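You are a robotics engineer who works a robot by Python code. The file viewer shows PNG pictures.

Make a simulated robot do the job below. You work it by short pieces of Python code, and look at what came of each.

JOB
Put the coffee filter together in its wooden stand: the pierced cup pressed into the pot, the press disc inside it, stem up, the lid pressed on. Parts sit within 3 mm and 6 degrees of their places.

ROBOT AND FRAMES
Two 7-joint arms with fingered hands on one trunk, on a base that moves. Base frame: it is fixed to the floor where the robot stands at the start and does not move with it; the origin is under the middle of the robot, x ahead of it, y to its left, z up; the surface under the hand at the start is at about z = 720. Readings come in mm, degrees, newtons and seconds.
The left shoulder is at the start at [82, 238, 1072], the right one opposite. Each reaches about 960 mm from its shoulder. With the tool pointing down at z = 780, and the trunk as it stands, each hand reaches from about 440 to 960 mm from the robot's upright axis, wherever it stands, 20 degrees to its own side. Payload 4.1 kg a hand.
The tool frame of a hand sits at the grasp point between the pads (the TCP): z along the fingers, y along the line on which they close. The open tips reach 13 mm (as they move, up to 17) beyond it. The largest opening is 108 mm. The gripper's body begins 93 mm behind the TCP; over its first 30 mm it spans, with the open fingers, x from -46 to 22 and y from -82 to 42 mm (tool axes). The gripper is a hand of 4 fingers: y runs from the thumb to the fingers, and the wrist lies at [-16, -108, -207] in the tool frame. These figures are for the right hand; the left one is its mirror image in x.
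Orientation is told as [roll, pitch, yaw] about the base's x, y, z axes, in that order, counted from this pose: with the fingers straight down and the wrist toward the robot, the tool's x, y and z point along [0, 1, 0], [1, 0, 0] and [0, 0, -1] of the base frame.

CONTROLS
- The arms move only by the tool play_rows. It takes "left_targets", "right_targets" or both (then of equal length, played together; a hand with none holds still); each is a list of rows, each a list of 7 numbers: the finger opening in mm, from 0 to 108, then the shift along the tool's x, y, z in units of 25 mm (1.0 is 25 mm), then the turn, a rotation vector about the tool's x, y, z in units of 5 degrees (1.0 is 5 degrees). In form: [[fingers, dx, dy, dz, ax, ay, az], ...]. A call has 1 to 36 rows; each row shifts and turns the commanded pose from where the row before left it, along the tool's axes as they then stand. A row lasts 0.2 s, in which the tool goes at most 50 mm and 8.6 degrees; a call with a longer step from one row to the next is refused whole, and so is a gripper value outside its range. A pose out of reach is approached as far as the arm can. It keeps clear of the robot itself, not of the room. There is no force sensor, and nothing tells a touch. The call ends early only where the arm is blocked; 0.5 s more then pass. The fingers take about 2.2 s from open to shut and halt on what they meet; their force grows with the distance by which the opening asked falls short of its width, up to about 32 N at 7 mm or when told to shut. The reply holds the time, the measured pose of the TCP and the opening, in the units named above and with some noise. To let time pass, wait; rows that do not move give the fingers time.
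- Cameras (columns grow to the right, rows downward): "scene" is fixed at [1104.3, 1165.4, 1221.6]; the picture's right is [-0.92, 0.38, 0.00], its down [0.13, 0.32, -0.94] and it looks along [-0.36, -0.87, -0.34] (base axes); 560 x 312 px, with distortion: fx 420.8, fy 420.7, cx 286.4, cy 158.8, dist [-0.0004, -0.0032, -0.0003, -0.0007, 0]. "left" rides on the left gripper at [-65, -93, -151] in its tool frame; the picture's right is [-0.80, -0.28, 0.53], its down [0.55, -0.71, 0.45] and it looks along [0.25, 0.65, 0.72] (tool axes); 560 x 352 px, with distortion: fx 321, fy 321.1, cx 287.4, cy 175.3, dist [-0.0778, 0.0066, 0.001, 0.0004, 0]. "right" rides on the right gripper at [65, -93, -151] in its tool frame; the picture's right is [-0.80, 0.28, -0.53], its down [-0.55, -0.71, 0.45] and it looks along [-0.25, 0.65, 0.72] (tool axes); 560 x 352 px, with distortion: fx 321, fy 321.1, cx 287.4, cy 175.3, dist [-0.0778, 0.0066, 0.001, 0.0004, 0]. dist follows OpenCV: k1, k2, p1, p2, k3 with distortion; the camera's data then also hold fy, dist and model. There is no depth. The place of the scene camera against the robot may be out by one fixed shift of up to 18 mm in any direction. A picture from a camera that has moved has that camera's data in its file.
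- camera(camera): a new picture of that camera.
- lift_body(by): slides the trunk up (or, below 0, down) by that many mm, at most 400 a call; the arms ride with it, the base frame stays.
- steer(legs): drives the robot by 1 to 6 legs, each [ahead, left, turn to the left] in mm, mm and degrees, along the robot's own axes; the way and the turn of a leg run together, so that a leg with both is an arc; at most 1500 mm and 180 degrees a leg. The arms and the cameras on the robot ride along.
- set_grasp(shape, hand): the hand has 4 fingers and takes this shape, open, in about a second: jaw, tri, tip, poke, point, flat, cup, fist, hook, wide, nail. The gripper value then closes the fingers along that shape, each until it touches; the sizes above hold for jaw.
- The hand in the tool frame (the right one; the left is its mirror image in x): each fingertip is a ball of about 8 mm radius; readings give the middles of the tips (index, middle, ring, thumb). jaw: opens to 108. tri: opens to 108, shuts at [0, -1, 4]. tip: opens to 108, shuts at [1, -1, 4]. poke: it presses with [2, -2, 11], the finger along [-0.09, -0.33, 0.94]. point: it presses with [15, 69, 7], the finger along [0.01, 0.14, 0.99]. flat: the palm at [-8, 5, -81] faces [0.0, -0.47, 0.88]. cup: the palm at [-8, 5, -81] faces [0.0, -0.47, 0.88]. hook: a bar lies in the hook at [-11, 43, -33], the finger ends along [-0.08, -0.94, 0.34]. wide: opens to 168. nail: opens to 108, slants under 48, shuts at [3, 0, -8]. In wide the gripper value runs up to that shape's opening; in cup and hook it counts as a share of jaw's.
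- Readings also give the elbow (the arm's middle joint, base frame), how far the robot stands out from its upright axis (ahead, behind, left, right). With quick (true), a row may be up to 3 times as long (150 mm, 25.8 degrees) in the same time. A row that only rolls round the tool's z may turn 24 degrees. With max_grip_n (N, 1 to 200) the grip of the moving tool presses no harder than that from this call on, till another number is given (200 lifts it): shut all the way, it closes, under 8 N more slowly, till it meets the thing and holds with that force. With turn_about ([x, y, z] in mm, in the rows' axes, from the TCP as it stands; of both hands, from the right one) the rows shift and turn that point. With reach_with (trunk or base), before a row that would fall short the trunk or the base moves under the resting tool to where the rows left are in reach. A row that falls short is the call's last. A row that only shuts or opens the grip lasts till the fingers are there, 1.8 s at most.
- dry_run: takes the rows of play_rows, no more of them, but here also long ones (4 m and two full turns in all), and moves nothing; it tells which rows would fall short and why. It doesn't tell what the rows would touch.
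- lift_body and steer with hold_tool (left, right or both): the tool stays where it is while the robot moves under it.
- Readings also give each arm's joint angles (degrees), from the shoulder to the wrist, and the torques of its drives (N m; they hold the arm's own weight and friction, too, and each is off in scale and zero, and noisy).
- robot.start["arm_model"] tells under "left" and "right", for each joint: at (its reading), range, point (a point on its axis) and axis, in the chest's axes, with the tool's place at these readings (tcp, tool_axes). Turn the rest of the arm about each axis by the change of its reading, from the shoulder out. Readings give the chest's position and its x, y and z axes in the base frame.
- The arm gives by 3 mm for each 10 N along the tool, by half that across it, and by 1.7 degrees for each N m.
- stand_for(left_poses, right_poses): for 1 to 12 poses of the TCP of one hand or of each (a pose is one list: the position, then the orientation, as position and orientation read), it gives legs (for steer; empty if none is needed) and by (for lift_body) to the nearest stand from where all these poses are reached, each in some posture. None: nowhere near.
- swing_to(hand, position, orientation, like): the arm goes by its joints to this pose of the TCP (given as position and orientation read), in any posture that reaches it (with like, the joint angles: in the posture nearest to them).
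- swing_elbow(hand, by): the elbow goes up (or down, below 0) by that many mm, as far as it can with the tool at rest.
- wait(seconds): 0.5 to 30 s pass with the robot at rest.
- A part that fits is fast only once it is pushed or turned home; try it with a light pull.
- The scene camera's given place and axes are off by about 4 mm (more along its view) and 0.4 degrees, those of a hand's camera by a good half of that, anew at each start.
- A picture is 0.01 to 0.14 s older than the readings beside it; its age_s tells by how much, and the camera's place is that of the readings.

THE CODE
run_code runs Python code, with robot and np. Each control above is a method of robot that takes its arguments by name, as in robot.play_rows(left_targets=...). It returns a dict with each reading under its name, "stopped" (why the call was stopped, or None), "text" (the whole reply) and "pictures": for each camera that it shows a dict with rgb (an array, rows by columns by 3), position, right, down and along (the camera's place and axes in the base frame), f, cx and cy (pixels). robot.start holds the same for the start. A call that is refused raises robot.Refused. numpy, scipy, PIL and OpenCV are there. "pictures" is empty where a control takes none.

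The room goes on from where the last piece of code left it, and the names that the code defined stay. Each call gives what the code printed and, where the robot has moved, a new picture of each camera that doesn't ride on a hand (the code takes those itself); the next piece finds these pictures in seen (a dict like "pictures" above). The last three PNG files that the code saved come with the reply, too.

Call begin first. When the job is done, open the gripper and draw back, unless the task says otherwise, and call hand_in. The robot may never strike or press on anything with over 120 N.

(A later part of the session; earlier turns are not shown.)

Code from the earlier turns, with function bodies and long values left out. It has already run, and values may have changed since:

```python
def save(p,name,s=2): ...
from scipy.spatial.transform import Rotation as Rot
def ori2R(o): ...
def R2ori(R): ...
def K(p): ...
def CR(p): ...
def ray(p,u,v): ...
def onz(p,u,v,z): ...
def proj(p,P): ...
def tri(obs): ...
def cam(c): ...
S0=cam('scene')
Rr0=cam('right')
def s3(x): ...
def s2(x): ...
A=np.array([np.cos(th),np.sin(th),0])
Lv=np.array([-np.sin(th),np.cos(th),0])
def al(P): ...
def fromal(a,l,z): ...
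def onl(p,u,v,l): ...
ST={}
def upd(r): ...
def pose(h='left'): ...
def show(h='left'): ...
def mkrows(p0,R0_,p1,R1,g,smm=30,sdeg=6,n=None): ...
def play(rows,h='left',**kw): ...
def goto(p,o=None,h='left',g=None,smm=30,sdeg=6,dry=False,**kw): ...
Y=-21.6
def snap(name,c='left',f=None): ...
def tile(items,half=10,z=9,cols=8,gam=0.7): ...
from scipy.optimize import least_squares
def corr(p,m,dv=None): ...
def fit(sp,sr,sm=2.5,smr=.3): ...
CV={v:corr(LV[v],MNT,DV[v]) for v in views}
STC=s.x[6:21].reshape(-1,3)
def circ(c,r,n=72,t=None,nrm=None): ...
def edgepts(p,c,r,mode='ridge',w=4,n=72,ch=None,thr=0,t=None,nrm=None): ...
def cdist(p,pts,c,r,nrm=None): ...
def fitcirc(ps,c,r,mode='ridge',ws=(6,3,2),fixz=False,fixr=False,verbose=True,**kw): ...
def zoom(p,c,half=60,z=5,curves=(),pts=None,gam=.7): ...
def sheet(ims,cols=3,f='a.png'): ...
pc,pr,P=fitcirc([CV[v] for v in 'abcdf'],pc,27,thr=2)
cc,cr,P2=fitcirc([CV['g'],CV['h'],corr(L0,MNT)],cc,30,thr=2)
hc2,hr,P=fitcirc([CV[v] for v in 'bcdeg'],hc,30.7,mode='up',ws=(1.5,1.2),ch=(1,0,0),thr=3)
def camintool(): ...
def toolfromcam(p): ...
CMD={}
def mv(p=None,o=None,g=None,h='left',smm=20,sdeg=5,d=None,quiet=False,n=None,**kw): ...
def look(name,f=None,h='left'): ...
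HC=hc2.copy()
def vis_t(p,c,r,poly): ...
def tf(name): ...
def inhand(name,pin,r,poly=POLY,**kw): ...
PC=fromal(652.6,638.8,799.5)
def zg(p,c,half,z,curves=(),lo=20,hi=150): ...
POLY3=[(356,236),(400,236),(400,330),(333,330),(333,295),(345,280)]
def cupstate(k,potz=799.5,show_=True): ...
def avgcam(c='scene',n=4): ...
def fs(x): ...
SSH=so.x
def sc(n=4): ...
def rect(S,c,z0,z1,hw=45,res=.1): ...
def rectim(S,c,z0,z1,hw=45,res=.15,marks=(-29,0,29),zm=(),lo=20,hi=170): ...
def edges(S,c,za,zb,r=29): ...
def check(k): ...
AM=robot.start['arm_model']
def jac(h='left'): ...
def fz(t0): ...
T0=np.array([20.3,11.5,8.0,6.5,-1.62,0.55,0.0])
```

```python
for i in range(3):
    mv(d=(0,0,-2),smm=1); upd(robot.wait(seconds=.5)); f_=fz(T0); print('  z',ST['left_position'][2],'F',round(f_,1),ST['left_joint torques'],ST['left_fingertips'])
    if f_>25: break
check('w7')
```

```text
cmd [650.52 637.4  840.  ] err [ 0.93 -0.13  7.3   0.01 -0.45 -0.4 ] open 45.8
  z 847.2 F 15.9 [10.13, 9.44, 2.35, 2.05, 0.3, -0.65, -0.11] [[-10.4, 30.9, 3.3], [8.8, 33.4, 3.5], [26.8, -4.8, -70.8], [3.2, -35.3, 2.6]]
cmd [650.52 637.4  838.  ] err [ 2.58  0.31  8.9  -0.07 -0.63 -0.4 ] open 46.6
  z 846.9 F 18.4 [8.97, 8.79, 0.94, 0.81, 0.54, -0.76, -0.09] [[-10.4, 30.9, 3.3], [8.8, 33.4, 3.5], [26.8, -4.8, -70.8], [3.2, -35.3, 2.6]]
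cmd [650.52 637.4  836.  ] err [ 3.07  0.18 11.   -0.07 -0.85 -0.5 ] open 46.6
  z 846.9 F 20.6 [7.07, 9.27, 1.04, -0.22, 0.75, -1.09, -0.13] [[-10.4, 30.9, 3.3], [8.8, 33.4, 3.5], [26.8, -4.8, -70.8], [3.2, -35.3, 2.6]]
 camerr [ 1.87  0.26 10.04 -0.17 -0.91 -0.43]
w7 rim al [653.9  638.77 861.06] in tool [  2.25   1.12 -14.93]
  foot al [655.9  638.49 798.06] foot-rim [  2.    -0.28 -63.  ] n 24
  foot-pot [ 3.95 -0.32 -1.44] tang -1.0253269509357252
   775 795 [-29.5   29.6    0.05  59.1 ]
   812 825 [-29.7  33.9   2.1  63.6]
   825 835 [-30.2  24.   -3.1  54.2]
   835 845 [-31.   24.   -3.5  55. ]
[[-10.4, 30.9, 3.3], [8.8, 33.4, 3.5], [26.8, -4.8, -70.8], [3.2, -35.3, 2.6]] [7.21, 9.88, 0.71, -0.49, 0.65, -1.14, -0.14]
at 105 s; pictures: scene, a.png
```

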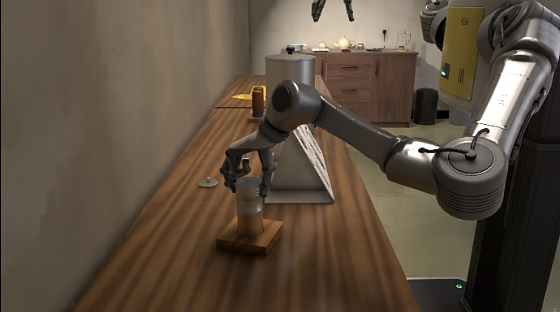

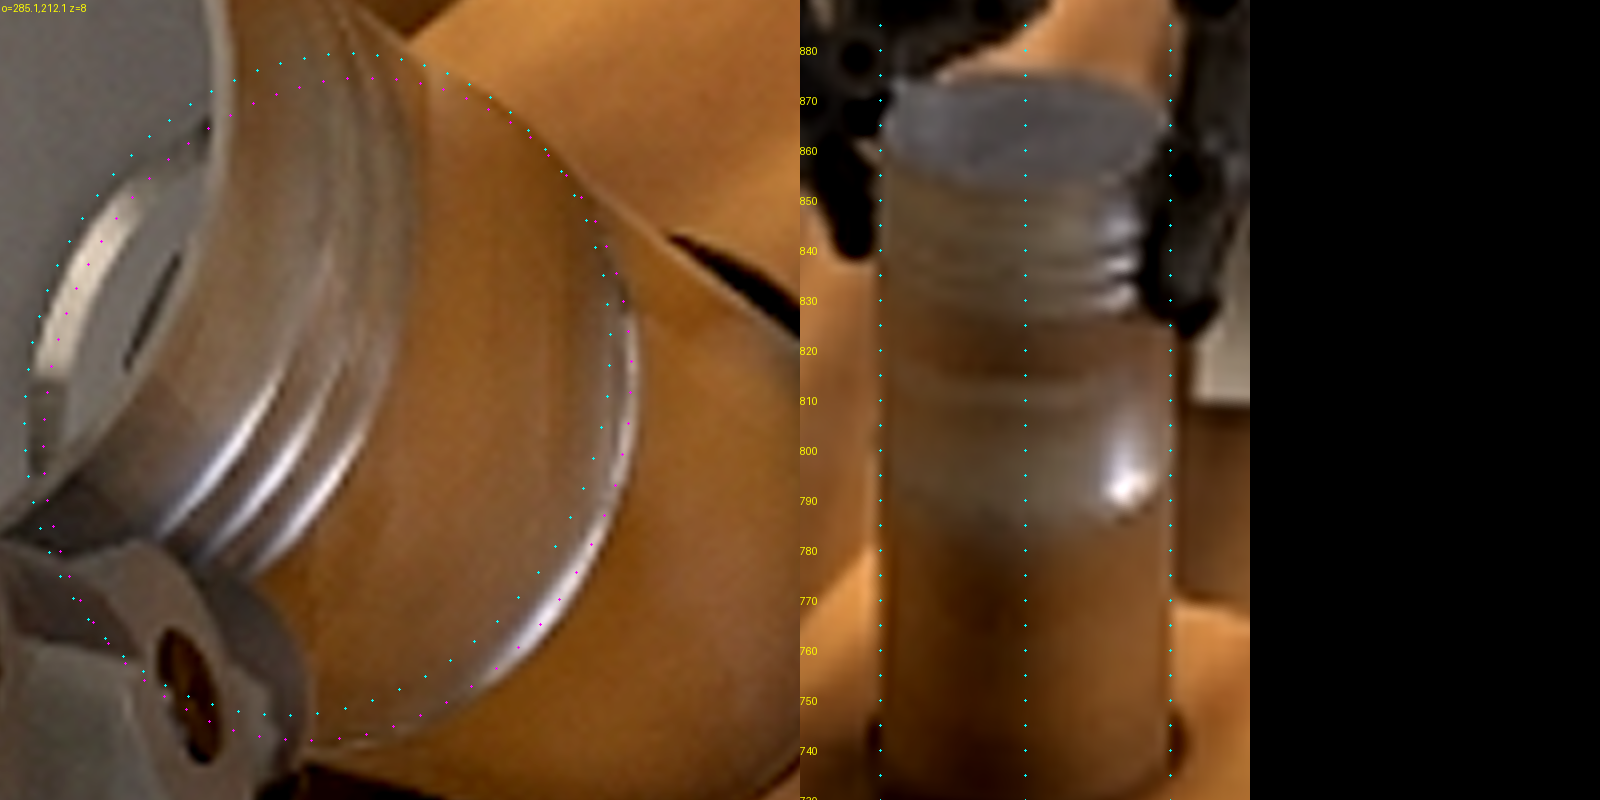

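```python
mv(d=(0,0,12),smm=3); mv(g=0,max_grip_n=15); mv(d=(0,0,6),smm=1.5); upd(robot.wait(seconds=.5)); print(fz(T0))
check('w8')
```

```text
cmd [650.52 637.4  848.  ] err [ 0.75  1.41  0.6  -0.12 -0.49 -0.4 ] open 46.1
cmd [650.52 637.4  848.  ] err [ 0.45  1.62  0.8  -0.12 -0.49 -0.4 ] open 47.2
cmd [650.52 637.4  854.  ] err [ 2.72  2.41 -0.6  -0.09 -0.18 -0.4 ] open 49.4
-0.716111827985958
 camerr [ 0.37  1.31 -0.74 -0.11 -0.17 -0.34]
w8 rim al [651.28 640.27 868.28] in tool [  2.1   -0.26 -14.96]
  foot al [651.01 640.83 805.27] foot-rim [ -0.27   0.56 -63.01] n 16
  foot-pot [-1.23  0.47  5.77] tang 0.6780426501252433
   775 795 [-27.1  26.5  -0.3  53.6]
   812 825 [-28.    33.9    2.95  61.9 ]
   825 835 [-28.    25.7   -1.15  53.7 ]
   835 845 [-28.3   24.    -2.15  52.3 ]
[[-10.0, 32.4, 3.3], [9.7, 33.5, 4.0], [26.8, -4.8, -70.8], [3.2, -35.3, 2.6]] [20.63, 11.5, 8.45, 6.92, -1.73, 0.5, 0.03]
at 109 s; pictures: scene, a.png
```

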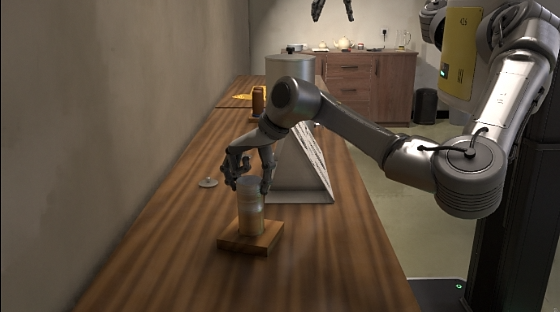

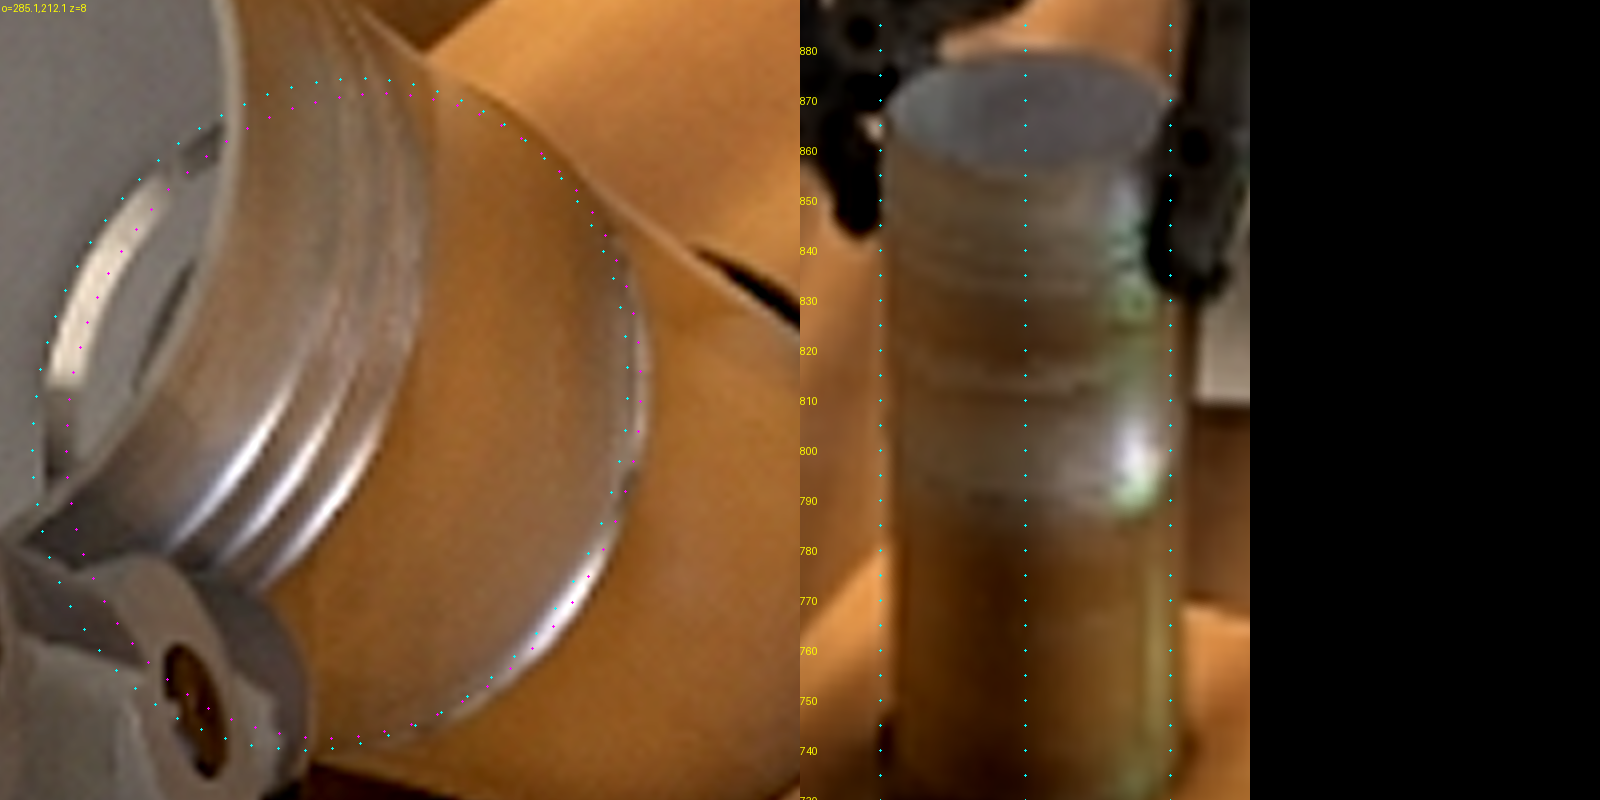

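```python
mv(d=(0,0,-7),smm=1.5); upd(robot.wait(seconds=.5)); print(fz(T0))
mv(g=62,n=2); mv(g=82)
mv(d=(0,0,70),smm=15)
v=look('x'); CT1,_,_=fitcirc([v],PC+[0,0,63],cr,fixr=True,thr=2)
mv(fromal(640,670,940),[0,0,Y],smm=25); look('x1')
mv(fromal(660,690,935),[0,0,Y-55],smm=25); look('x2')
for k in ['x1','x2']: fitcirc([CV[k]],CT1,cr,fixr=True,thr=2)
CT1,_,_=fitcirc([CV[k] for k in ['x','x1','x2']],CT1,cr,thr=2)
S=sc()
for za,zb in((760,775),(775,795),(812,825),(825,835),(835,845)): print('  ',za,zb,edges(S,PC,za,zb))
sheet([zoom(CV[k],CT1-[0,0,60],100,4,[circ(CT1,cr),circ(HC,hr),STC[:4]]) for k in ['x','x1','x2']]+[rectim(S,PC,730,890,res=.2)],cols=2)
```

```text
cmd [650.52 637.4  847.  ] err [ 1.38  1.45  1.2  -0.04 -0.09 -0.4 ] open 50.3
2.701873582386502
cmd [650.52 637.4  847.  ] err [ 1.62  1.11 -1.8   0.09 -0.04 -0.3 ] open 61.9
cmd [650.52 637.4  847.  ] err [ 1.62  1.11 -1.7   0.09 -0.04 -0.3 ] open 80.9
cmd [650.52 637.4  917.  ] err [ 0.6   0.71 -0.8   0.05 -0.13 -0.3 ] open 81.0
 camerr [ 1.94  0.92 -2.15 -0.09 -0.21 -0.36]
al [650.01 640.02 862.72] r 28.12 n [72] med 0.05
cmd [640. 670. 940.] err [ 1.18  1.92  0.2  -0.4  -0.3  -0.2 ] open 81.0
 camerr [ 1.39  1.7  -1.9  -0.42 -0.33 -0.4 ]
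cmd [660. 690. 935.] err [ 0.92  2.96 -1.5  -0.25 -0.17 -0.2 ] open 81.0
 camerr [ 1.55  3.11 -1.93 -0.32 -0.29 -0.26]
al [650.05 639.37 863.02] r 28.12 n [72] med 0.01
al [649.42 640.75 862.66] r 28.12 n [72] med 0.09
al [650.76 639.99 861.05] r 28.34 n [72, 72, 72] med 0.4
   760 775 [-26.5  32.3   2.9  58.8]
   775 795 [-26.3   31.     2.35  57.3 ]
   812 825 [-26.2   33.9    3.85  60.1 ]
   825 835 [-25.9   32.4    3.25  58.3 ]
   835 845 [-26.8   32.7    2.95  59.5 ]
at 121 s; pictures: scene, a.png
```

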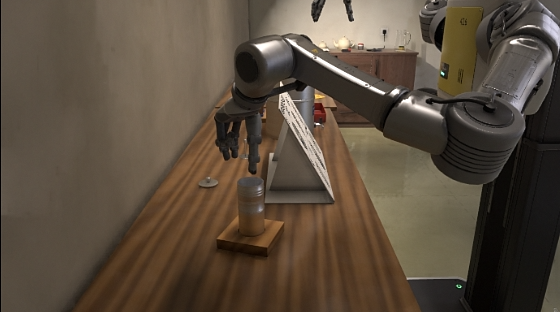

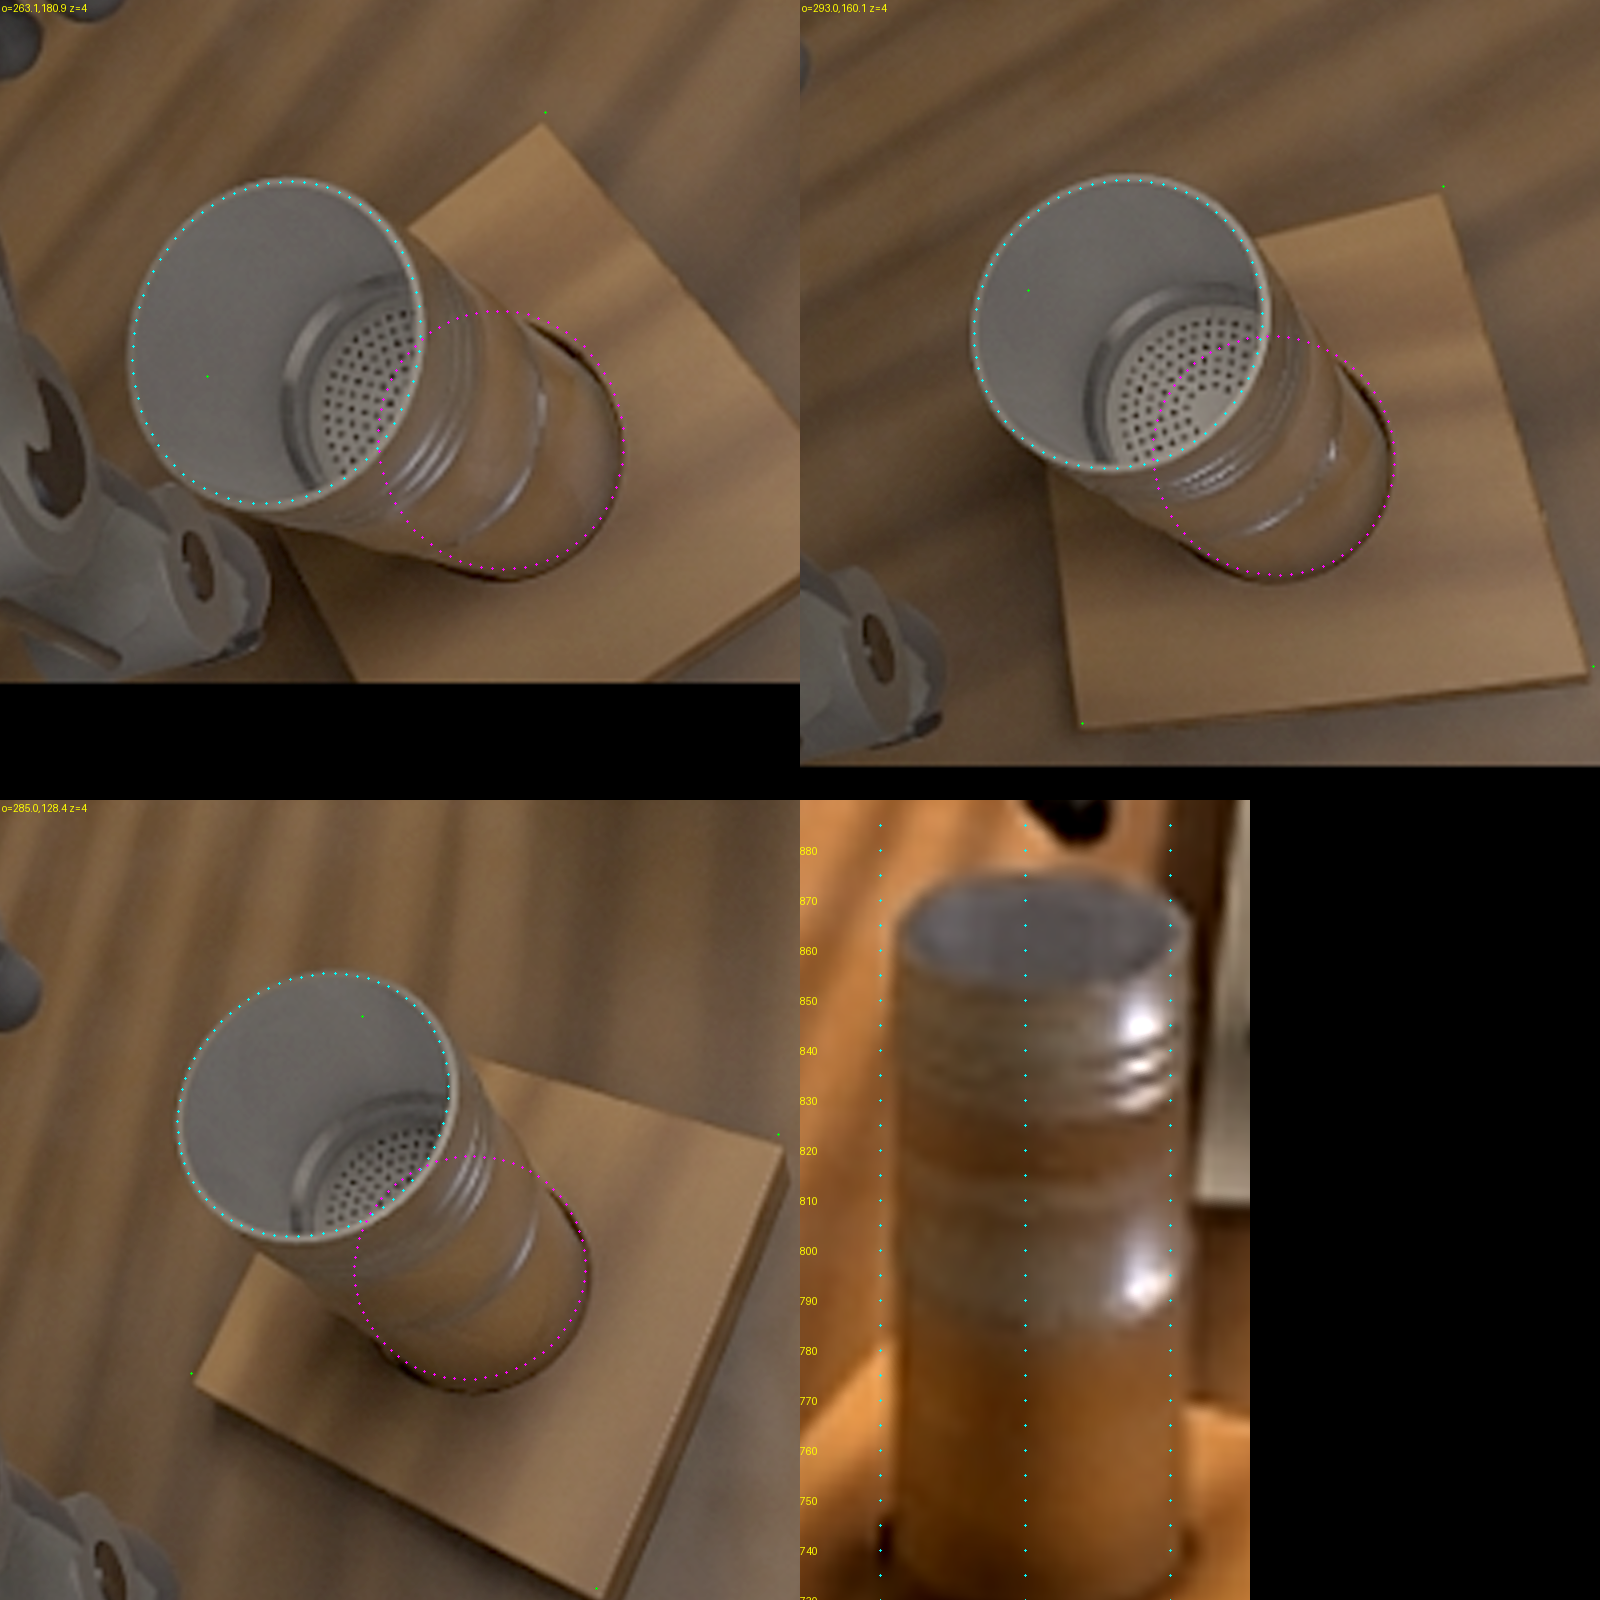

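```python
CT1=fromal(649.9,639.9,862.8)
print(al(onl(S,s3(836),s3(325),453)),al(onl(S,s3(842),s3(245),50)))
for nm,(u,v) in dict(cardR=(808,460),disc=(736,469),lid=(625,551),urnfront=(870,420),edge1=(1210,840),edge2=(1040,500),wall=(400,690),wall2=(600,400)).items(): print(nm,al(onz(S,s3(u),s3(v),720)))
mv(fromal(600,720,1080),[0,0,Y-30],smm=30)
CMD['right']=list(pose('right'))
r=goto(fromal(250,-20,950),[0,20,Y+25],h='right',dry=True)
save(cam('right'),'b.png')
```

```text
[586.05 453.   986.7 ] [580.75  50.   985.2 ]
cardR [623.86  39.78 720.  ]
disc [709.71  71.23 720.  ]
lid [803.56 316.99 720.  ]
urnfront [ 544.25 -121.69  720.  ]
edge1 [338.14 803.81 720.  ]
edge2 [358.92 179.4  720.  ]
wall [940.46 597.1  720.  ]
wall2 [ 925.16 -220.78  720.  ]
cmd [ 600.  720. 1080.] err [ 0.42  4.61 -3.   -0.25 -0.43 -0.4 ] open 81.0
right hand would fall short: row 6, 7, 8, 9, 10 (row 6: joint 2, 7 at its end (1 is at the shoulder); short by 14.0 mm and 2.0 degrees; another posture of the arm reaches the last pose; with reach_with the robot looks for a place from which the rows are in reach)
right fingertips at the last pose, as now bent (base frame): [[280.0, -98.0, 927.0], [282.0, -117.0, 927.0], [284.0, -135.0, 931.0], [167.0, -120.0, 971.0]]
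at 122 s; pictures: scene, b.png
```

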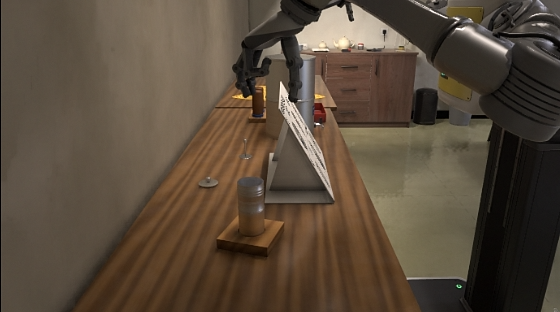

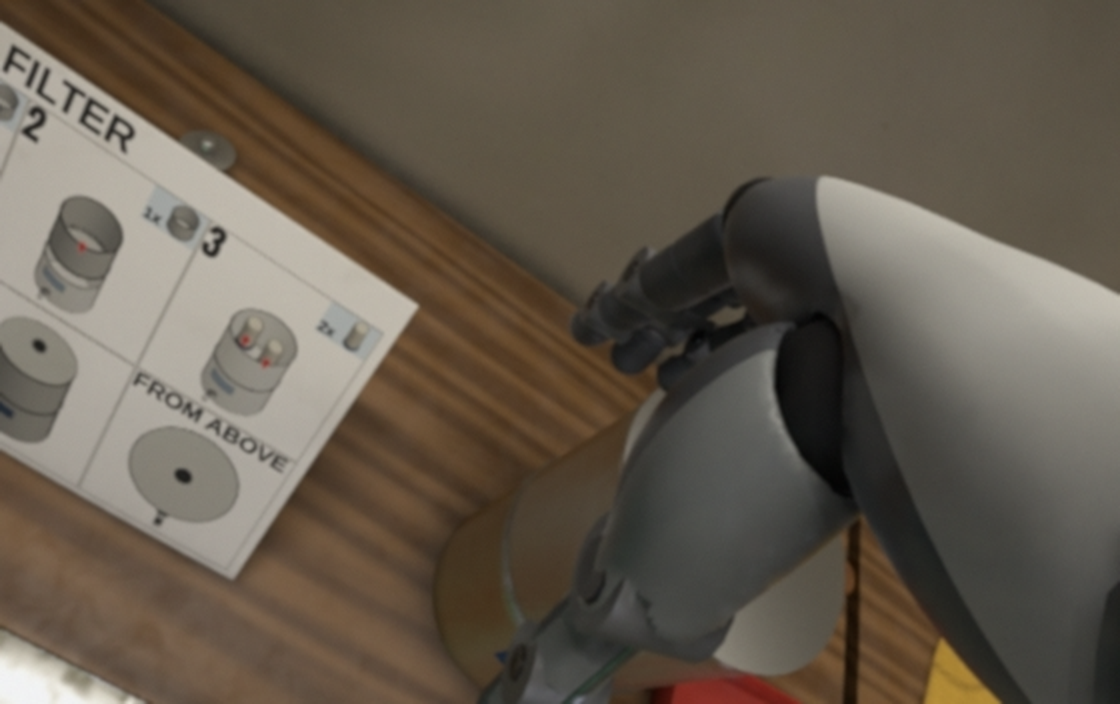

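```python
def fk(q,h,chest,Cx):
    m=AM[h]; q=np.array(q)-m['at']; R=np.eye(3); t=np.zeros(3); pt=[]
    for i in range(7):
        a=np.array(m['axis'][i]); p=np.array(m['point'][i]); pt.append(R@p+t)
        Ri=Rot.from_rotvec(a*np.radians(q[i])).as_matrix(); t=t+R@(p-Ri@p); R=R@Ri
    return Cx@(R@np.array(m['tcp'])+t)+chest, Cx@R@np.array(m['tool_axes']).T, np.array([Cx@p+chest for p in pt])
# obstacles as points in (a,l,z)
ll=np.arange(42,460,8.); tt=np.linspace(0,1,40)
CARD=np.array([[435+(586-435)*t,l,720+(988-720)*t] for l in ll for t in tt]+[[620+(572-620)*t,l,720+(950-720)*t] for l in ll for t in tt])
URN=np.array([[545+r*np.cos(t),-215+r*np.sin(t),z] for t in np.linspace(0,6.28,40) for r,z in [(100,z) for z in range(720,1040,15)]+[(50,1040),(15,1075)]])
from scipy.spatial import cKDTree
TREE=cKDTree(np.r_[CARD,URN])
M_AL=np.array([A,Lv,[0,0,1]])
def clear(pts,tp,tR,h='left'):
    sx=1 if h=='left' else -1
    segs={'upper':(pts[1],pts[3],60),'fore':(pts[3],pts[5],45),'wrist':(pts[5],pts[6],50),'hand':(pts[6],tp+tR@[13*sx,-20,-100],45),'palm':(tp+tR@[13*sx,-50,-80],tp+tR@[13*sx,40,-70],40),'cam':(tp+tR@[-65*sx,-93,-151],tp+tR@[-60*sx,-110,-170],30)}
    return {k:round(float(TREE.query(np.linspace(a,b,25)@M_AL.T)[0].min()-r)) for k,(a,b,r) in segs.items()}
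def ik(p,R,h,chest,Cx,q0,elbz=None):
    lo,hi=np.array(AM[h]['range']).T
    def f(q):
        tp,tR,pts=fk(q,h,chest,Cx); return np.r_[tp-p,3*Rot.from_matrix(tR@R.T).as_rotvec(degrees=True),.01*(q-q0),0 if elbz is None else .05*(pts[3][2]-elbz)]
    s=least_squares(f,np.clip(q0,lo+1,hi-1),bounds=(lo,hi)); return s.x,np.linalg.norm(s.fun[:6])
Cx=np.array(ST['chest axes']).T
q0=np.array([46,47.6,-38,89,59,-63,8.])
for ba,bl,cz in [(50,100,1270),(50,100,1330),(50,0,1330),(150,100,1330),(200,100,1380)]:
  for yw in (-70,-90,-110):
    for ez in (None,1400):
        ch=fromal(ba+3,bl,cz); q,e=ik(fromal(710,70,778),ori2R([0,0,Y+yw]),'left',ch,Cx,q0,ez); tp,tR,pts=fk(q,'left',ch,Cx)
        print(ba,bl,cz,yw,ez,'e%.0f'%e,q.round(),al(pts[3]).round(),clear(pts,tp,tR))
```

```text
50 100 1270 -70 None e0 [ 47.  18. -56.  74.  61. -52. -20.] [ 426.  393. 1035.] {'upper': 102, 'fore': -29, 'wrist': 52, 'hand': 78, 'palm': 72, 'cam': 10}
50 100 1270 -70 1400 e1 [  93.   10. -147.   76.   96.   17.   22.] [ 518.  273. 1269.] {'upper': 229, 'fore': 41, 'wrist': 52, 'hand': 77, 'palm': 71, 'cam': 9}
50 100 1270 -90 None e0 [ 51.  14. -50.  63.  75. -62. -51.] [ 442.  360. 1049.] {'upper': 96, 'fore': -17, 'wrist': 90, 'hand': 88, 'palm': 87, 'cam': 37}
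50 100 1270 -90 1400 e1 [  84.   14. -118.   53.  164.  -32.  -81.] [ 516.  305. 1222.] {'upper': 184, 'fore': 58, 'wrist': 89, 'hand': 88, 'palm': 87, 'cam': 36}
50 100 1270 -110 None e0 [ 57.   6. -44.  44.  81. -75. -79.] [ 461.  303. 1078.] {'upper': 94, 'fore': 4, 'wrist': 121, 'hand': 94, 'palm': 74, 'cam': 72}
50 100 1270 -110 1400 e2 [  80.    6. -115.   33.  164.  -55.  -99.] [ 502.  263. 1185.] {'upper': 155, 'fore': 60, 'wrist': 119, 'hand': 93, 'palm': 73, 'cam': 70}
50 100 1330 -70 None e0 [ 46.  13. -57.  63.  63. -46. -28.] [ 417.  365. 1080.] {'upper': 132, 'fore': -14, 'wrist': 52, 'hand': 78, 'palm': 72, 'cam': 10}
50 100 1330 -70 1400 e1 [  80.   11. -123.   54.  164.  -13.  -64.] [ 508.  295. 1249.] {'upper': 212, 'fore': 38, 'wrist': 52, 'hand': 77, 'palm': 71, 'cam': 10}
50 100 1330 -90 None e0 [ 50.   8. -48.  48.  76. -59. -62.] [ 435.  321. 1100.] {'upper': 128, 'fore': 4, 'wrist': 90, 'hand': 88, 'palm': 87, 'cam': 37}
50 100 1330 -90 1400 e1 [  75.    7. -116.   37.  164.  -37.  -86.] [ 495.  277. 1216.] {'upper': 185, 'fore': 52, 'wrist': 89, 'hand': 87, 'palm': 87, 'cam': 36}
50 100 1330 -110 None e7 [ 62.  -1. -50.  21.  90. -67. -95.] [ 461.  247. 1156.] {'upper': 149, 'fore': 38, 'wrist': 111, 'hand': 88, 'palm': 69, 'cam': 63}
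50 100 1330 -110 1400 e8 [ 64.  -1. -63.  19. 105. -65. -96.] [ 465.  242. 1165.] {'upper': 155, 'fore': 42, 'wrist': 111, 'hand': 88, 'palm': 69, 'cam': 63}
50 0 1330 -70 None e0 [ 41.  23. -52.  70.  68. -49. -35.] [ 399.  337. 1078.] {'upper': 147, 'fore': -16, 'wrist': 52, 'hand': 78, 'palm': 72, 'cam': 10}
50 0 1330 -70 1400 e1 [  77.   23. -119.   61.  164.  -15.  -74.] [ 510.  278. 1257.] {'upper': 219, 'fore': 39, 'wrist': 52, 'hand': 77, 'palm': 71, 'cam': 10}
50 0 1330 -90 None e0 [ 45.  18. -45.  57.  79. -63. -66.] [ 421.  297. 1090.] {'upper': 134, 'fore': -2, 'wrist': 90, 'hand': 88, 'palm': 87, 'cam': 37}
50 0 1330 -90 1400 e1 [  74.   19. -115.   47.  164.  -37.  -93.] [ 504.  257. 1231.] {'upper': 196, 'fore': 57, 'wrist': 89, 'hand': 88, 'palm': 87, 'cam': 36}
50 0 1330 -110 None e0 [ 54.   9. -41.  34.  82. -76. -95.] [ 455.  228. 1127.] {'upper': 131, 'fore': 27, 'wrist': 121, 'hand': 94, 'palm': 74, 'cam': 72}
50 0 1330 -110 1400 e2 [  69.   11. -104.   25.  151.  -61. -107.] [ 489.  209. 1190.] {'upper': 164, 'fore': 58, 'wrist': 118, 'hand': 92, 'palm': 72, 'cam': 69}
150 100 1330 -70 None e0 [ 35.  21. -62.  87.  47. -48.  -9.] [ 464.  429. 1044.] {'upper': 74, 'fore': -22, 'wrist': 52, 'hand': 78, 'palm': 72, 'cam': 10}
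150 100 1330 -70 1400 e1 [  70.   25. -122.   75.  -14.   -2.   99.] [ 593.  403. 1215.] {'upper': 168, 'fore': 49, 'wrist': 52, 'hand': 78, 'palm': 72, 'cam': 10}
150 100 1330 -90 None e0 [ 40.  20. -60.  81.  67. -54. -39.] [ 491.  416. 1063.] {'upper': 61, 'fore': -4, 'wrist': 90, 'hand': 88, 'palm': 87, 'cam': 37}
150 100 1330 -90 1400 e1 [  82.   16. -122.   73.  164.  -12.  -81.] [ 615.  322. 1272.] {'upper': 226, 'fore': 85, 'wrist': 90, 'hand': 88, 'palm': 87, 'cam': 37}
150 100 1330 -110 None e0 [ 43.  15. -55.  71.  77. -67. -65.] [ 507.  380. 1071.] {'upper': 55, 'fore': 8, 'wrist': 121, 'hand': 94, 'palm': 74, 'cam': 72}
150 100 1330 -110 1400 e1 [  80.   13. -120.   62.  164.  -32.  -97.] [ 611.  305. 1256.] {'upper': 209, 'fore': 107, 'wrist': 121, 'hand': 94, 'palm': 73, 'cam': 72}
200 100 1380 -70 None e0 [ 29.  20. -65.  87.  40. -45.  -8.] [ 474.  431. 1066.] {'upper': 77, 'fore': -12, 'wrist': 52, 'hand': 78, 'palm': 72, 'cam': 10}
200 100 1380 -70 1400 e4 [  72.   18. -128.   68.  -80.   -4.  172.] [ 647.  360. 1260.] {'upper': 218, 'fore': 51, 'wrist': 47, 'hand': 73, 'palm': 69, 'cam': 6}
200 100 1380 -90 None e0 [ 35.  21. -65.  83.  62. -48. -37.] [ 511.  424. 1090.] {'upper': 66, 'fore': 14, 'wrist': 90, 'hand': 88, 'palm': 87, 'cam': 37}
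200 100 1380 -90 1400 e1 [  68.   21. -123.   82.   55.   -1.   15.] [ 638.  384. 1245.] {'upper': 202, 'fore': 88, 'wrist': 92, 'hand': 89, 'palm': 88, 'cam': 39}
200 100 1380 -110 None e0 [ 38.  16. -60.  75.  74. -61. -64.] [ 528.  392. 1096.] {'upper': 63, 'fore': 28, 'wrist': 121, 'hand': 94, 'palm': 74, 'cam': 72}
200 100 1380 -110 1400 e1 [  76.   11. -122.   65.  164.  -25.  -99.] [ 652.  305. 1275.] {'upper': 235, 'fore': 119, 'wrist': 121, 'hand': 94, 'palm': 74, 'cam': 72}
at 122 s; pictures: none, as the robot has not moved
```

```python
def resync(h='left'):
    upd(robot.wait(seconds=.5)); p2,R2=pose(h)
    if h=='left':
        p1,R1=toolfromcam(cam('left')); p2=(p1+p2)/2; R2=Rot.from_matrix([R1,R2]).mean().as_matrix()
    CMD[h]=[p2,R2]
mv(fromal(560,700,1050),[0,0,Y-30],smm=30)
upd(robot.lift_body(by=150))
upd(robot.steer(legs=[[-260,0,0],[0,-200,0]])); resync(); show(); show('right')
v=look('y','b.png'); vr=cam('right'); save(vr,'c.png')
```

```text
cmd [ 560.  700. 1050.] err [ 0.38  4.57 -2.9  -0.1  -0.17 -0.4 ] open 81.0
left [ 464.8  352.4 1197. ] al [ 302.43  498.76 1197.  ] [-0.1, 0.0, -52.0] open 81.0 q [36.4, 74.7, -16.3, 131.6, 77.9, -77.2, 27.9] elb [ -19.36  783.71 1270.9 ] base [-161.3, 270.7, -21.3] chest [-158.2, 270.0, 1318.2]
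right [  46.4 -266.5 1338.6] al [ 141.25 -230.7  1338.6 ] [0.2, -0.2, -21.4] open 107.5 q [70.8, 131.5, -53.5, 121.8, -66.4, 61.7, -163.0] elb [-273.28 -368.37 1496.  ] base [-161.3, 270.7, -21.3] chest [-158.2, 270.0, 1318.2]
 camerr [ 0.02  0.42  0.04 -0.11 -0.1   0.02]
at 130 s; pictures: scene, b.png, c.png
```

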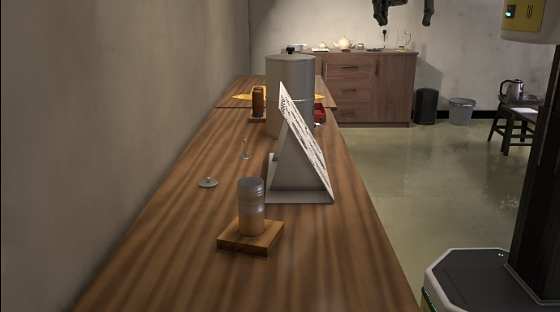

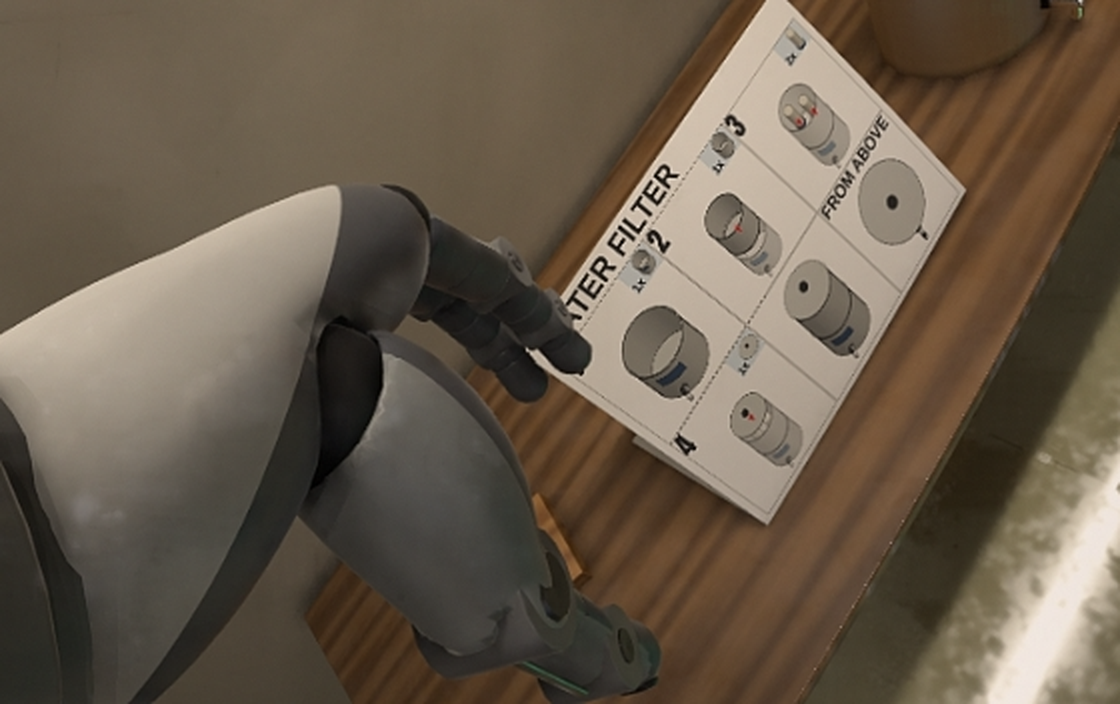

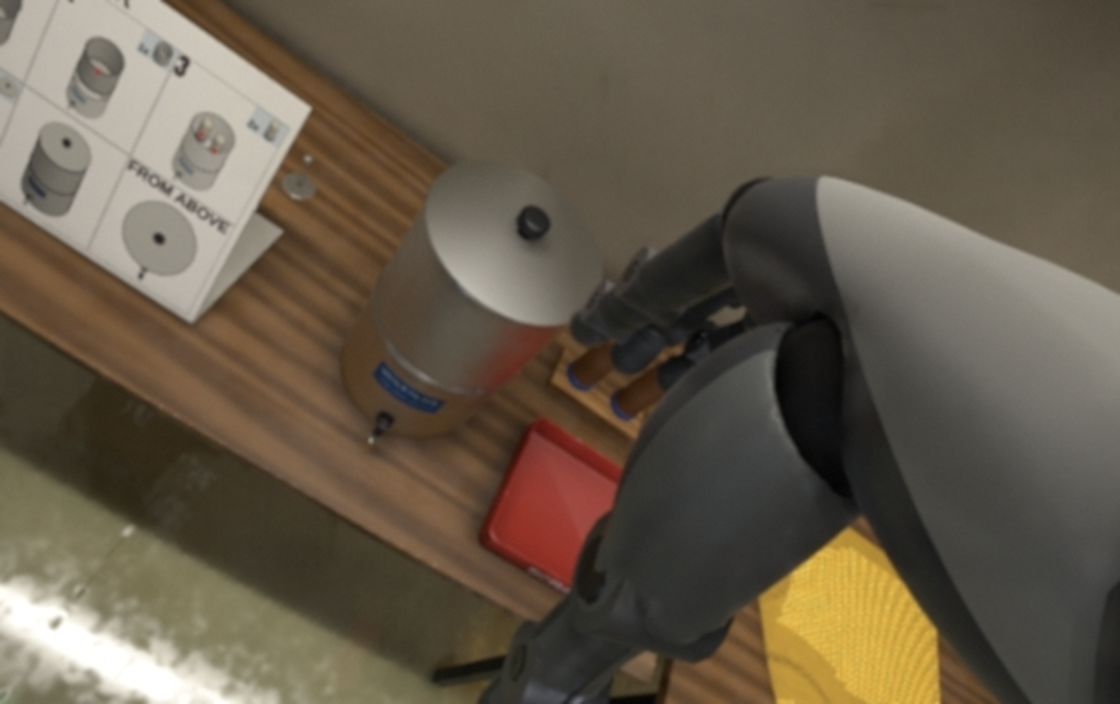

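```python
Sx=dict(S0); Sx['position']=S0['position']+SSH
for zz in (150,200,250):
    print(zz,[onz(Sx,s3(u),s3(v),zz).round() for u,v in [(1245,716),(1365,803),(1437,783),(1200,678),(1345,888),(1475,845)]])
print('edge',[al(onz(v,s2(a_),s2(b_),720)).round() for a_,b_ in [(803,702),(930,480),(1118,160)]],[al(onz(vr,s2(a_),s2(b_),720)).round() for a_,b_ in [(2,312),(260,468),(520,618)]])
print('leg',al(onz(vr,s2(440),s2(676),0)))
print('card top R',[al(x) for x in [tri([(Sx,s3(842),s3(245)),(vr,s2(313),s2(108))])[0]]],'urn knob',al(tri([(Sx,s3(870),s3(150)),(vr,s2(533),s2(221))])[0]),'disc knob',al(tri([(Sx,s3(736),s3(423)),(vr,s2(308),s2(159)),(Rr0,s2(459),s2(586))])[0]))
def CxH(hd):
    t=np.radians(hd); return np.array([[np.cos(t),-np.sin(t),0],[np.sin(t),np.cos(t),0],[0,0,1]])
for ba,bl,cz,hd in [(190,0,1380,0),(190,100,1400,0),(190,200,1380,0),(190,300,1330,-40),(190,400,1300,-40)]:
  for yw in (-90,-110):
    for ez in (None,1400):
        Cx=CxH(Y+hd); ch=fromal(ba+3,bl,cz); q,e=ik(fromal(710,70,778),ori2R([0,0,Y+yw]),'left',ch,Cx,q0,ez); tp,tR,pts=fk(q,'left',ch,Cx)
        print(ba,bl,cz,hd,yw,ez,'e%.0f'%e,q.round(),al(pts[3]).round(),clear(pts,tp,tR))
```

```text
150 [array([-184., -251.,  150.]), array([-189.,   16.,  150.]), array([-326.,   17.,  150.]), array([-193., -384.,  150.]), array([-25., 155., 150.]), array([-258.,  152.,  150.])]
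200 [array([-125., -185.,  200.]), array([-130.,   69.,  200.]), array([-261.,   71.,  200.]), array([-134., -312.,  200.]), array([ 27., 202., 200.]), array([-195.,  200.,  200.])]
250 [array([ -66., -118.,  250.]), array([-71., 123., 250.]), array([-195.,  125.,  250.]), array([ -74., -239.,  250.]), array([ 78., 250., 250.]), array([-133.,  247.,  250.])]
edge [array([327., 570., 720.]), array([327., 344., 720.]), array([308., -34., 720.])] [array([321., 190., 720.]), array([ 319., -129.,  720.]), array([ 313., -496.,  720.])]
leg [ 361.37 -668.64    0.  ]
card top R [array([580.8 ,  33.61, 982.43])] urn knob [ 543.52 -218.63 1065.35] disc knob [709.51  63.4  776.03]
190 0 1380 0 -90 None e0 [ 31.  30. -59.  87.  70. -51. -47.] [ 480.  389. 1099.] {'upper': 94, 'fore': 11, 'wrist': 90, 'hand': 88, 'palm': 87, 'cam': 37}
190 0 1380 0 -90 1400 e0 [  73.   27. -121.   78.  164.  -10.  -93.] [ 641.  306. 1288.] {'upper': 245, 'fore': 89, 'wrist': 90, 'hand': 88, 'palm': 87, 'cam': 37}
190 0 1380 0 -110 None e0 [ 34.  26. -55.  79.  79. -65. -72.] [ 501.  357. 1101.] {'upper': 81, 'fore': 24, 'wrist': 121, 'hand': 94, 'palm': 74, 'cam': 72}
190 0 1380 0 -110 1400 e0 [  74.   23. -122.   69.  164.  -28. -107.] [ 644.  281. 1282.] {'upper': 240, 'fore': 118, 'wrist': 121, 'hand': 94, 'palm': 74, 'cam': 72}
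190 100 1400 0 -90 None e0 [ 35.  18. -64.  77.  64. -47. -42.] [ 502.  409. 1106.] {'upper': 85, 'fore': 19, 'wrist': 90, 'hand': 88, 'palm': 87, 'cam': 37}
190 100 1400 0 -90 1400 e0 [  80.    6. -147.   78.  100.   20.   -7.] [ 642.  272. 1306.] {'upper': 262, 'fore': 90, 'wrist': 90, 'hand': 88, 'palm': 87, 'cam': 37}
190 100 1400 0 -110 None e0 [ 38.  13. -59.  68.  75. -61. -69.] [ 519.  373. 1113.] {'upper': 82, 'fore': 34, 'wrist': 121, 'hand': 94, 'palm': 74, 'cam': 72}
190 100 1400 0 -110 1400 e1 [  73.    9. -122.   58.  164.  -28. -101.] [ 634.  297. 1271.] {'upper': 227, 'fore': 115, 'wrist': 121, 'hand': 94, 'palm': 74, 'cam': 72}
190 200 1380 0 -90 None e0 [ 40.   8. -67.  70.  60. -46. -34.] [ 522.  432. 1093.] {'upper': 63, 'fore': 18, 'wrist': 90, 'hand': 88, 'palm': 87, 'cam': 37}
190 200 1380 0 -90 1400 e0 [  84.   -5. -147.   71.  101.   17.    3.] [ 624.  299. 1291.] {'upper': 245, 'fore': 87, 'wrist': 90, 'hand': 88, 'palm': 87, 'cam': 37}
190 200 1380 0 -110 None e0 [ 43.   2. -60.  59.  73. -59. -65.] [ 534.  392. 1107.] {'upper': 70, 'fore': 36, 'wrist': 121, 'hand': 94, 'palm': 74, 'cam': 72}
190 200 1380 0 -110 1400 e1 [  75.   -2. -122.   48.  164.  -30.  -93.] [ 617.  319. 1252.] {'upper': 206, 'fore': 108, 'wrist': 121, 'hand': 94, 'palm': 73, 'cam': 72}
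190 300 1330 -40 -90 None e0 [ 20.  39. -50. 101.  39. -47.   2.] [ 648.  505. 1045.] {'upper': 36, 'fore': 42, 'wrist': 90, 'hand': 88, 'palm': 87, 'cam': 37}
190 300 1330 -40 -90 1400 e1 [  78.   38. -140.   82.  -68.  -17.  172.] [ 771.  305. 1289.] {'upper': 267, 'fore': 94, 'wrist': 89, 'hand': 87, 'palm': 87, 'cam': 36}
190 300 1330 -40 -110 None e0 [ 27.  42. -54.  98.  62. -46. -26.] [ 685.  488. 1077.] {'upper': 75, 'fore': 88, 'wrist': 121, 'hand': 94, 'palm': 74, 'cam': 72}
190 300 1330 -40 -110 1400 e1 [  62.   49. -115.   92.   23.   -1.   43.] [ 775.  404. 1228.] {'upper': 225, 'fore': 132, 'wrist': 122, 'hand': 94, 'palm': 74, 'cam': 73}
190 400 1300 -40 -90 None e0 [ 31.  30. -53.  92.  39. -51.   5.] [ 662.  512. 1020.] {'upper': 36, 'fore': 45, 'wrist': 90, 'hand': 88, 'palm': 87, 'cam': 37}
190 400 1300 -40 -90 1400 e2 [  78.   34. -128.   74.  -67.   -4.  172.] [ 757.  372. 1253.] {'upper': 232, 'fore': 92, 'wrist': 87, 'hand': 87, 'palm': 86, 'cam': 35}
190 400 1300 -40 -110 None e0 [ 37.  32. -55.  88.  62. -50. -23.] [ 690.  496. 1048.] {'upper': 61, 'fore': 78, 'wrist': 121, 'hand': 94, 'palm': 74, 'cam': 72}
190 400 1300 -40 -110 1400 e1 [  73.   37. -120.   86.   47.   -1.   34.] [ 765.  405. 1229.] {'upper': 217, 'fore': 132, 'wrist': 122, 'hand': 95, 'palm': 74, 'cam': 73}
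at 130 s; pictures: none, as the robot has not moved
```

```python
def base():
    x,y,h=ST['robot x, y, heading']; return np.array([x,y,0.]),h
def drive(a,l,hd):
    b,h=base(); legs=[]
    dh=Y+hd-h
    d=CxH(Y+hd).T@(fromal(a,l,0)-b)
    if abs(dh)>.5: legs.append([0,0,float(dh)])
    legs.append([float(d[0]),float(d[1]),0]); r=upd(robot.steer(legs=legs)); resync(); print(al(base()[0]),base()[1]-Y); return r
def clr():
    J,pts,t=jac(); tp,tR=pose(); print('clear',clear(np.array(pts),tp,tR),'elbow',al(np.array(ST['left_elbow'])).round(),'q',ST['left_joint angles'])
b,h=base()
mv(b+CxH(h)@[520,130,1180],[0,0,h-70],smm=35); clr()
drive(160,330,-40); show(); show('right'); clr()
v=look('z','b.png')
```

```text
cmd [ 269.69  325.03 1180.  ] err [ 0.49 -0.16 -1.3   0.28  0.1   0.  ] open 81.0
clear {'upper': 544, 'fore': 482, 'wrist': 438, 'hand': 380, 'palm': 350, 'cam': 503} elbow [  93.  700. 1233.] q [52.1, 56.5, -29.9, 132.2, 86.9, -79.9, 8.1]
[159.09 329.18   0.  ] -40.0
left [ 630.8 -150.4 1180. ] al [ 641.87   92.37 1180.  ] [0.0, 0.2, -131.8] open 81.0 q [52.1, 56.5, -29.9, 132.1, 86.9, -79.8, 8.2] elb [ 752.33  492.22 1235.6 ] base [269.1, 247.5, -61.6] chest [270.9, 243.9, 1317.6]
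right [  78.5 -295.5 1339.8] al [ 181.77 -245.85 1339.8 ] [0.1, -0.3, -62.3] open 107.5 q [70.9, 131.5, -53.5, 121.8, -66.3, 61.7, -163.1] elb [-221.86  -77.73 1495.6 ] base [269.1, 247.5, -61.6] chest [270.9, 243.9, 1317.6]
clear {'upper': 221, 'fore': 254, 'wrist': 318, 'hand': 257, 'palm': 227, 'cam': 314} elbow [ 752.  492. 1236.] q [52.1, 56.5, -29.9, 132.1, 86.9, -79.8, 8.2]
 camerr [-0.72 -0.15 -0.22 -0.02 -0.09  0.02]
at 139 s; pictures: scene, b.png
```

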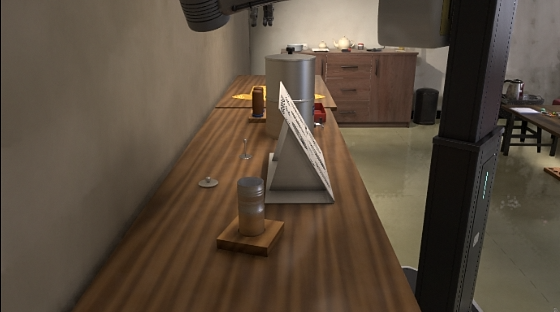

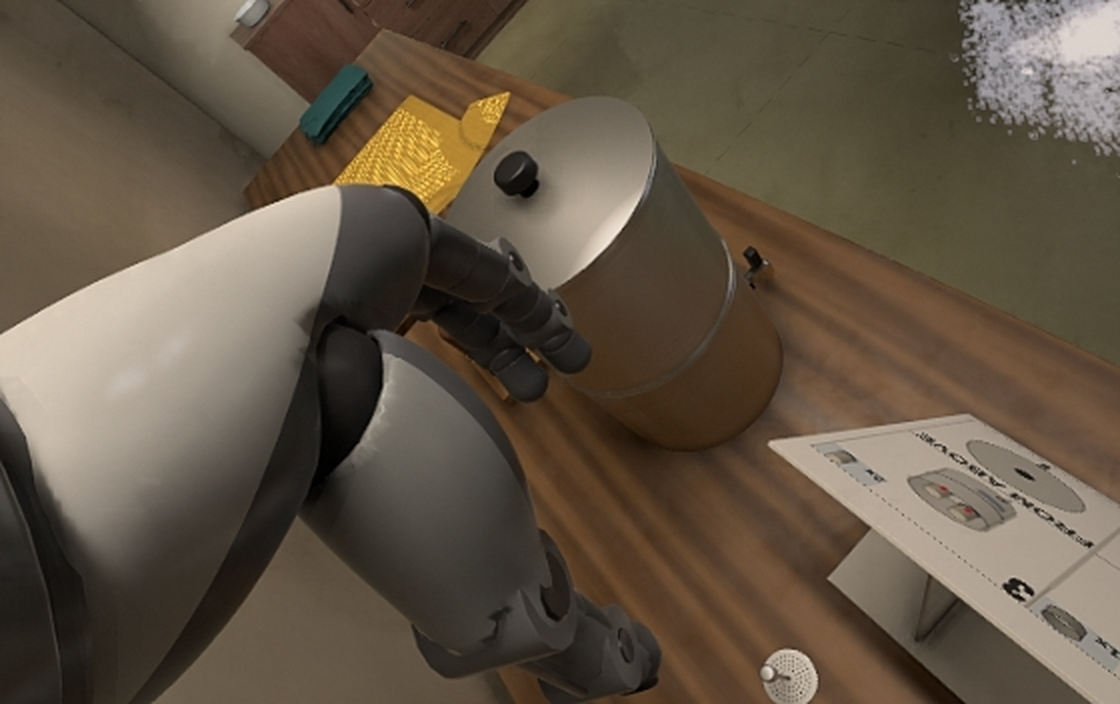

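```python
print('card top R',al(tri([(Sx,s3(842),s3(245)),(vr,s2(313),s2(108)),(v,s2(769),s2(441))])[0]))
YD=Y-110; Rd=ori2R([0,0,YD])
mv(fromal(725,70,1100),Rd,smm=25); clr()
mv(fromal(730,80,980),Rd,smm=25); clr()
mv(fromal(740,100,880),Rd,smm=20); clr(); look('d1','b.png')
mv(fromal(750,110,820),Rd,smm=20); clr(); look('d2','c.png')
```

```text
card top R [580.79  34.04 982.31]
cmd [ 725.   70. 1100.] err [-0.36  2.66  0.6   0.22  0.03 -0.2 ] open 81.0
clear {'upper': 193, 'fore': 220, 'wrist': 280, 'hand': 220, 'palm': 188, 'cam': 256} elbow [ 740.  496. 1200.] q [47.1, 54.0, -33.6, 117.0, 83.2, -75.1, -9.0]
cmd [730.  80. 980.] err [-1.36 -0.06 -1.2   0.28 -0.1  -0.2 ] open 81.0
clear {'upper': 142, 'fore': 161, 'wrist': 190, 'hand': 140, 'palm': 113, 'cam': 152} elbow [ 714.  510. 1141.] q [37.5, 50.4, -38.9, 112.2, 74.5, -66.8, -17.0]
cmd [740. 100. 880.] err [ 2.92  0.65 -0.4   0.19 -0.07 -0.2 ] open 81.0
clear {'upper': 107, 'fore': 120, 'wrist': 153, 'hand': 131, 'palm': 120, 'cam': 105} elbow [ 685.  525. 1107.] q [31.1, 47.7, -42.0, 103.9, 71.6, -59.4, -27.0]
 camerr [ 1.51 -0.95 -0.45  0.02 -0.16 -0.16]
cmd [750. 110. 820.] err [ 2.5   0.15 -0.8   0.19 -0.07 -0.2 ] open 81.0
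clear {'upper': 84, 'fore': 94, 'wrist': 153, 'hand': 144, 'palm': 123, 'cam': 109} elbow [ 673.  520. 1086.] q [28.8, 45.0, -43.7, 96.2, 72.0, -55.0, -34.5]
 camerr [ 2.97 -1.5  -0.72  0.   -0.13 -0.15]
at 146 s; pictures: scene, b.png, c.png
```

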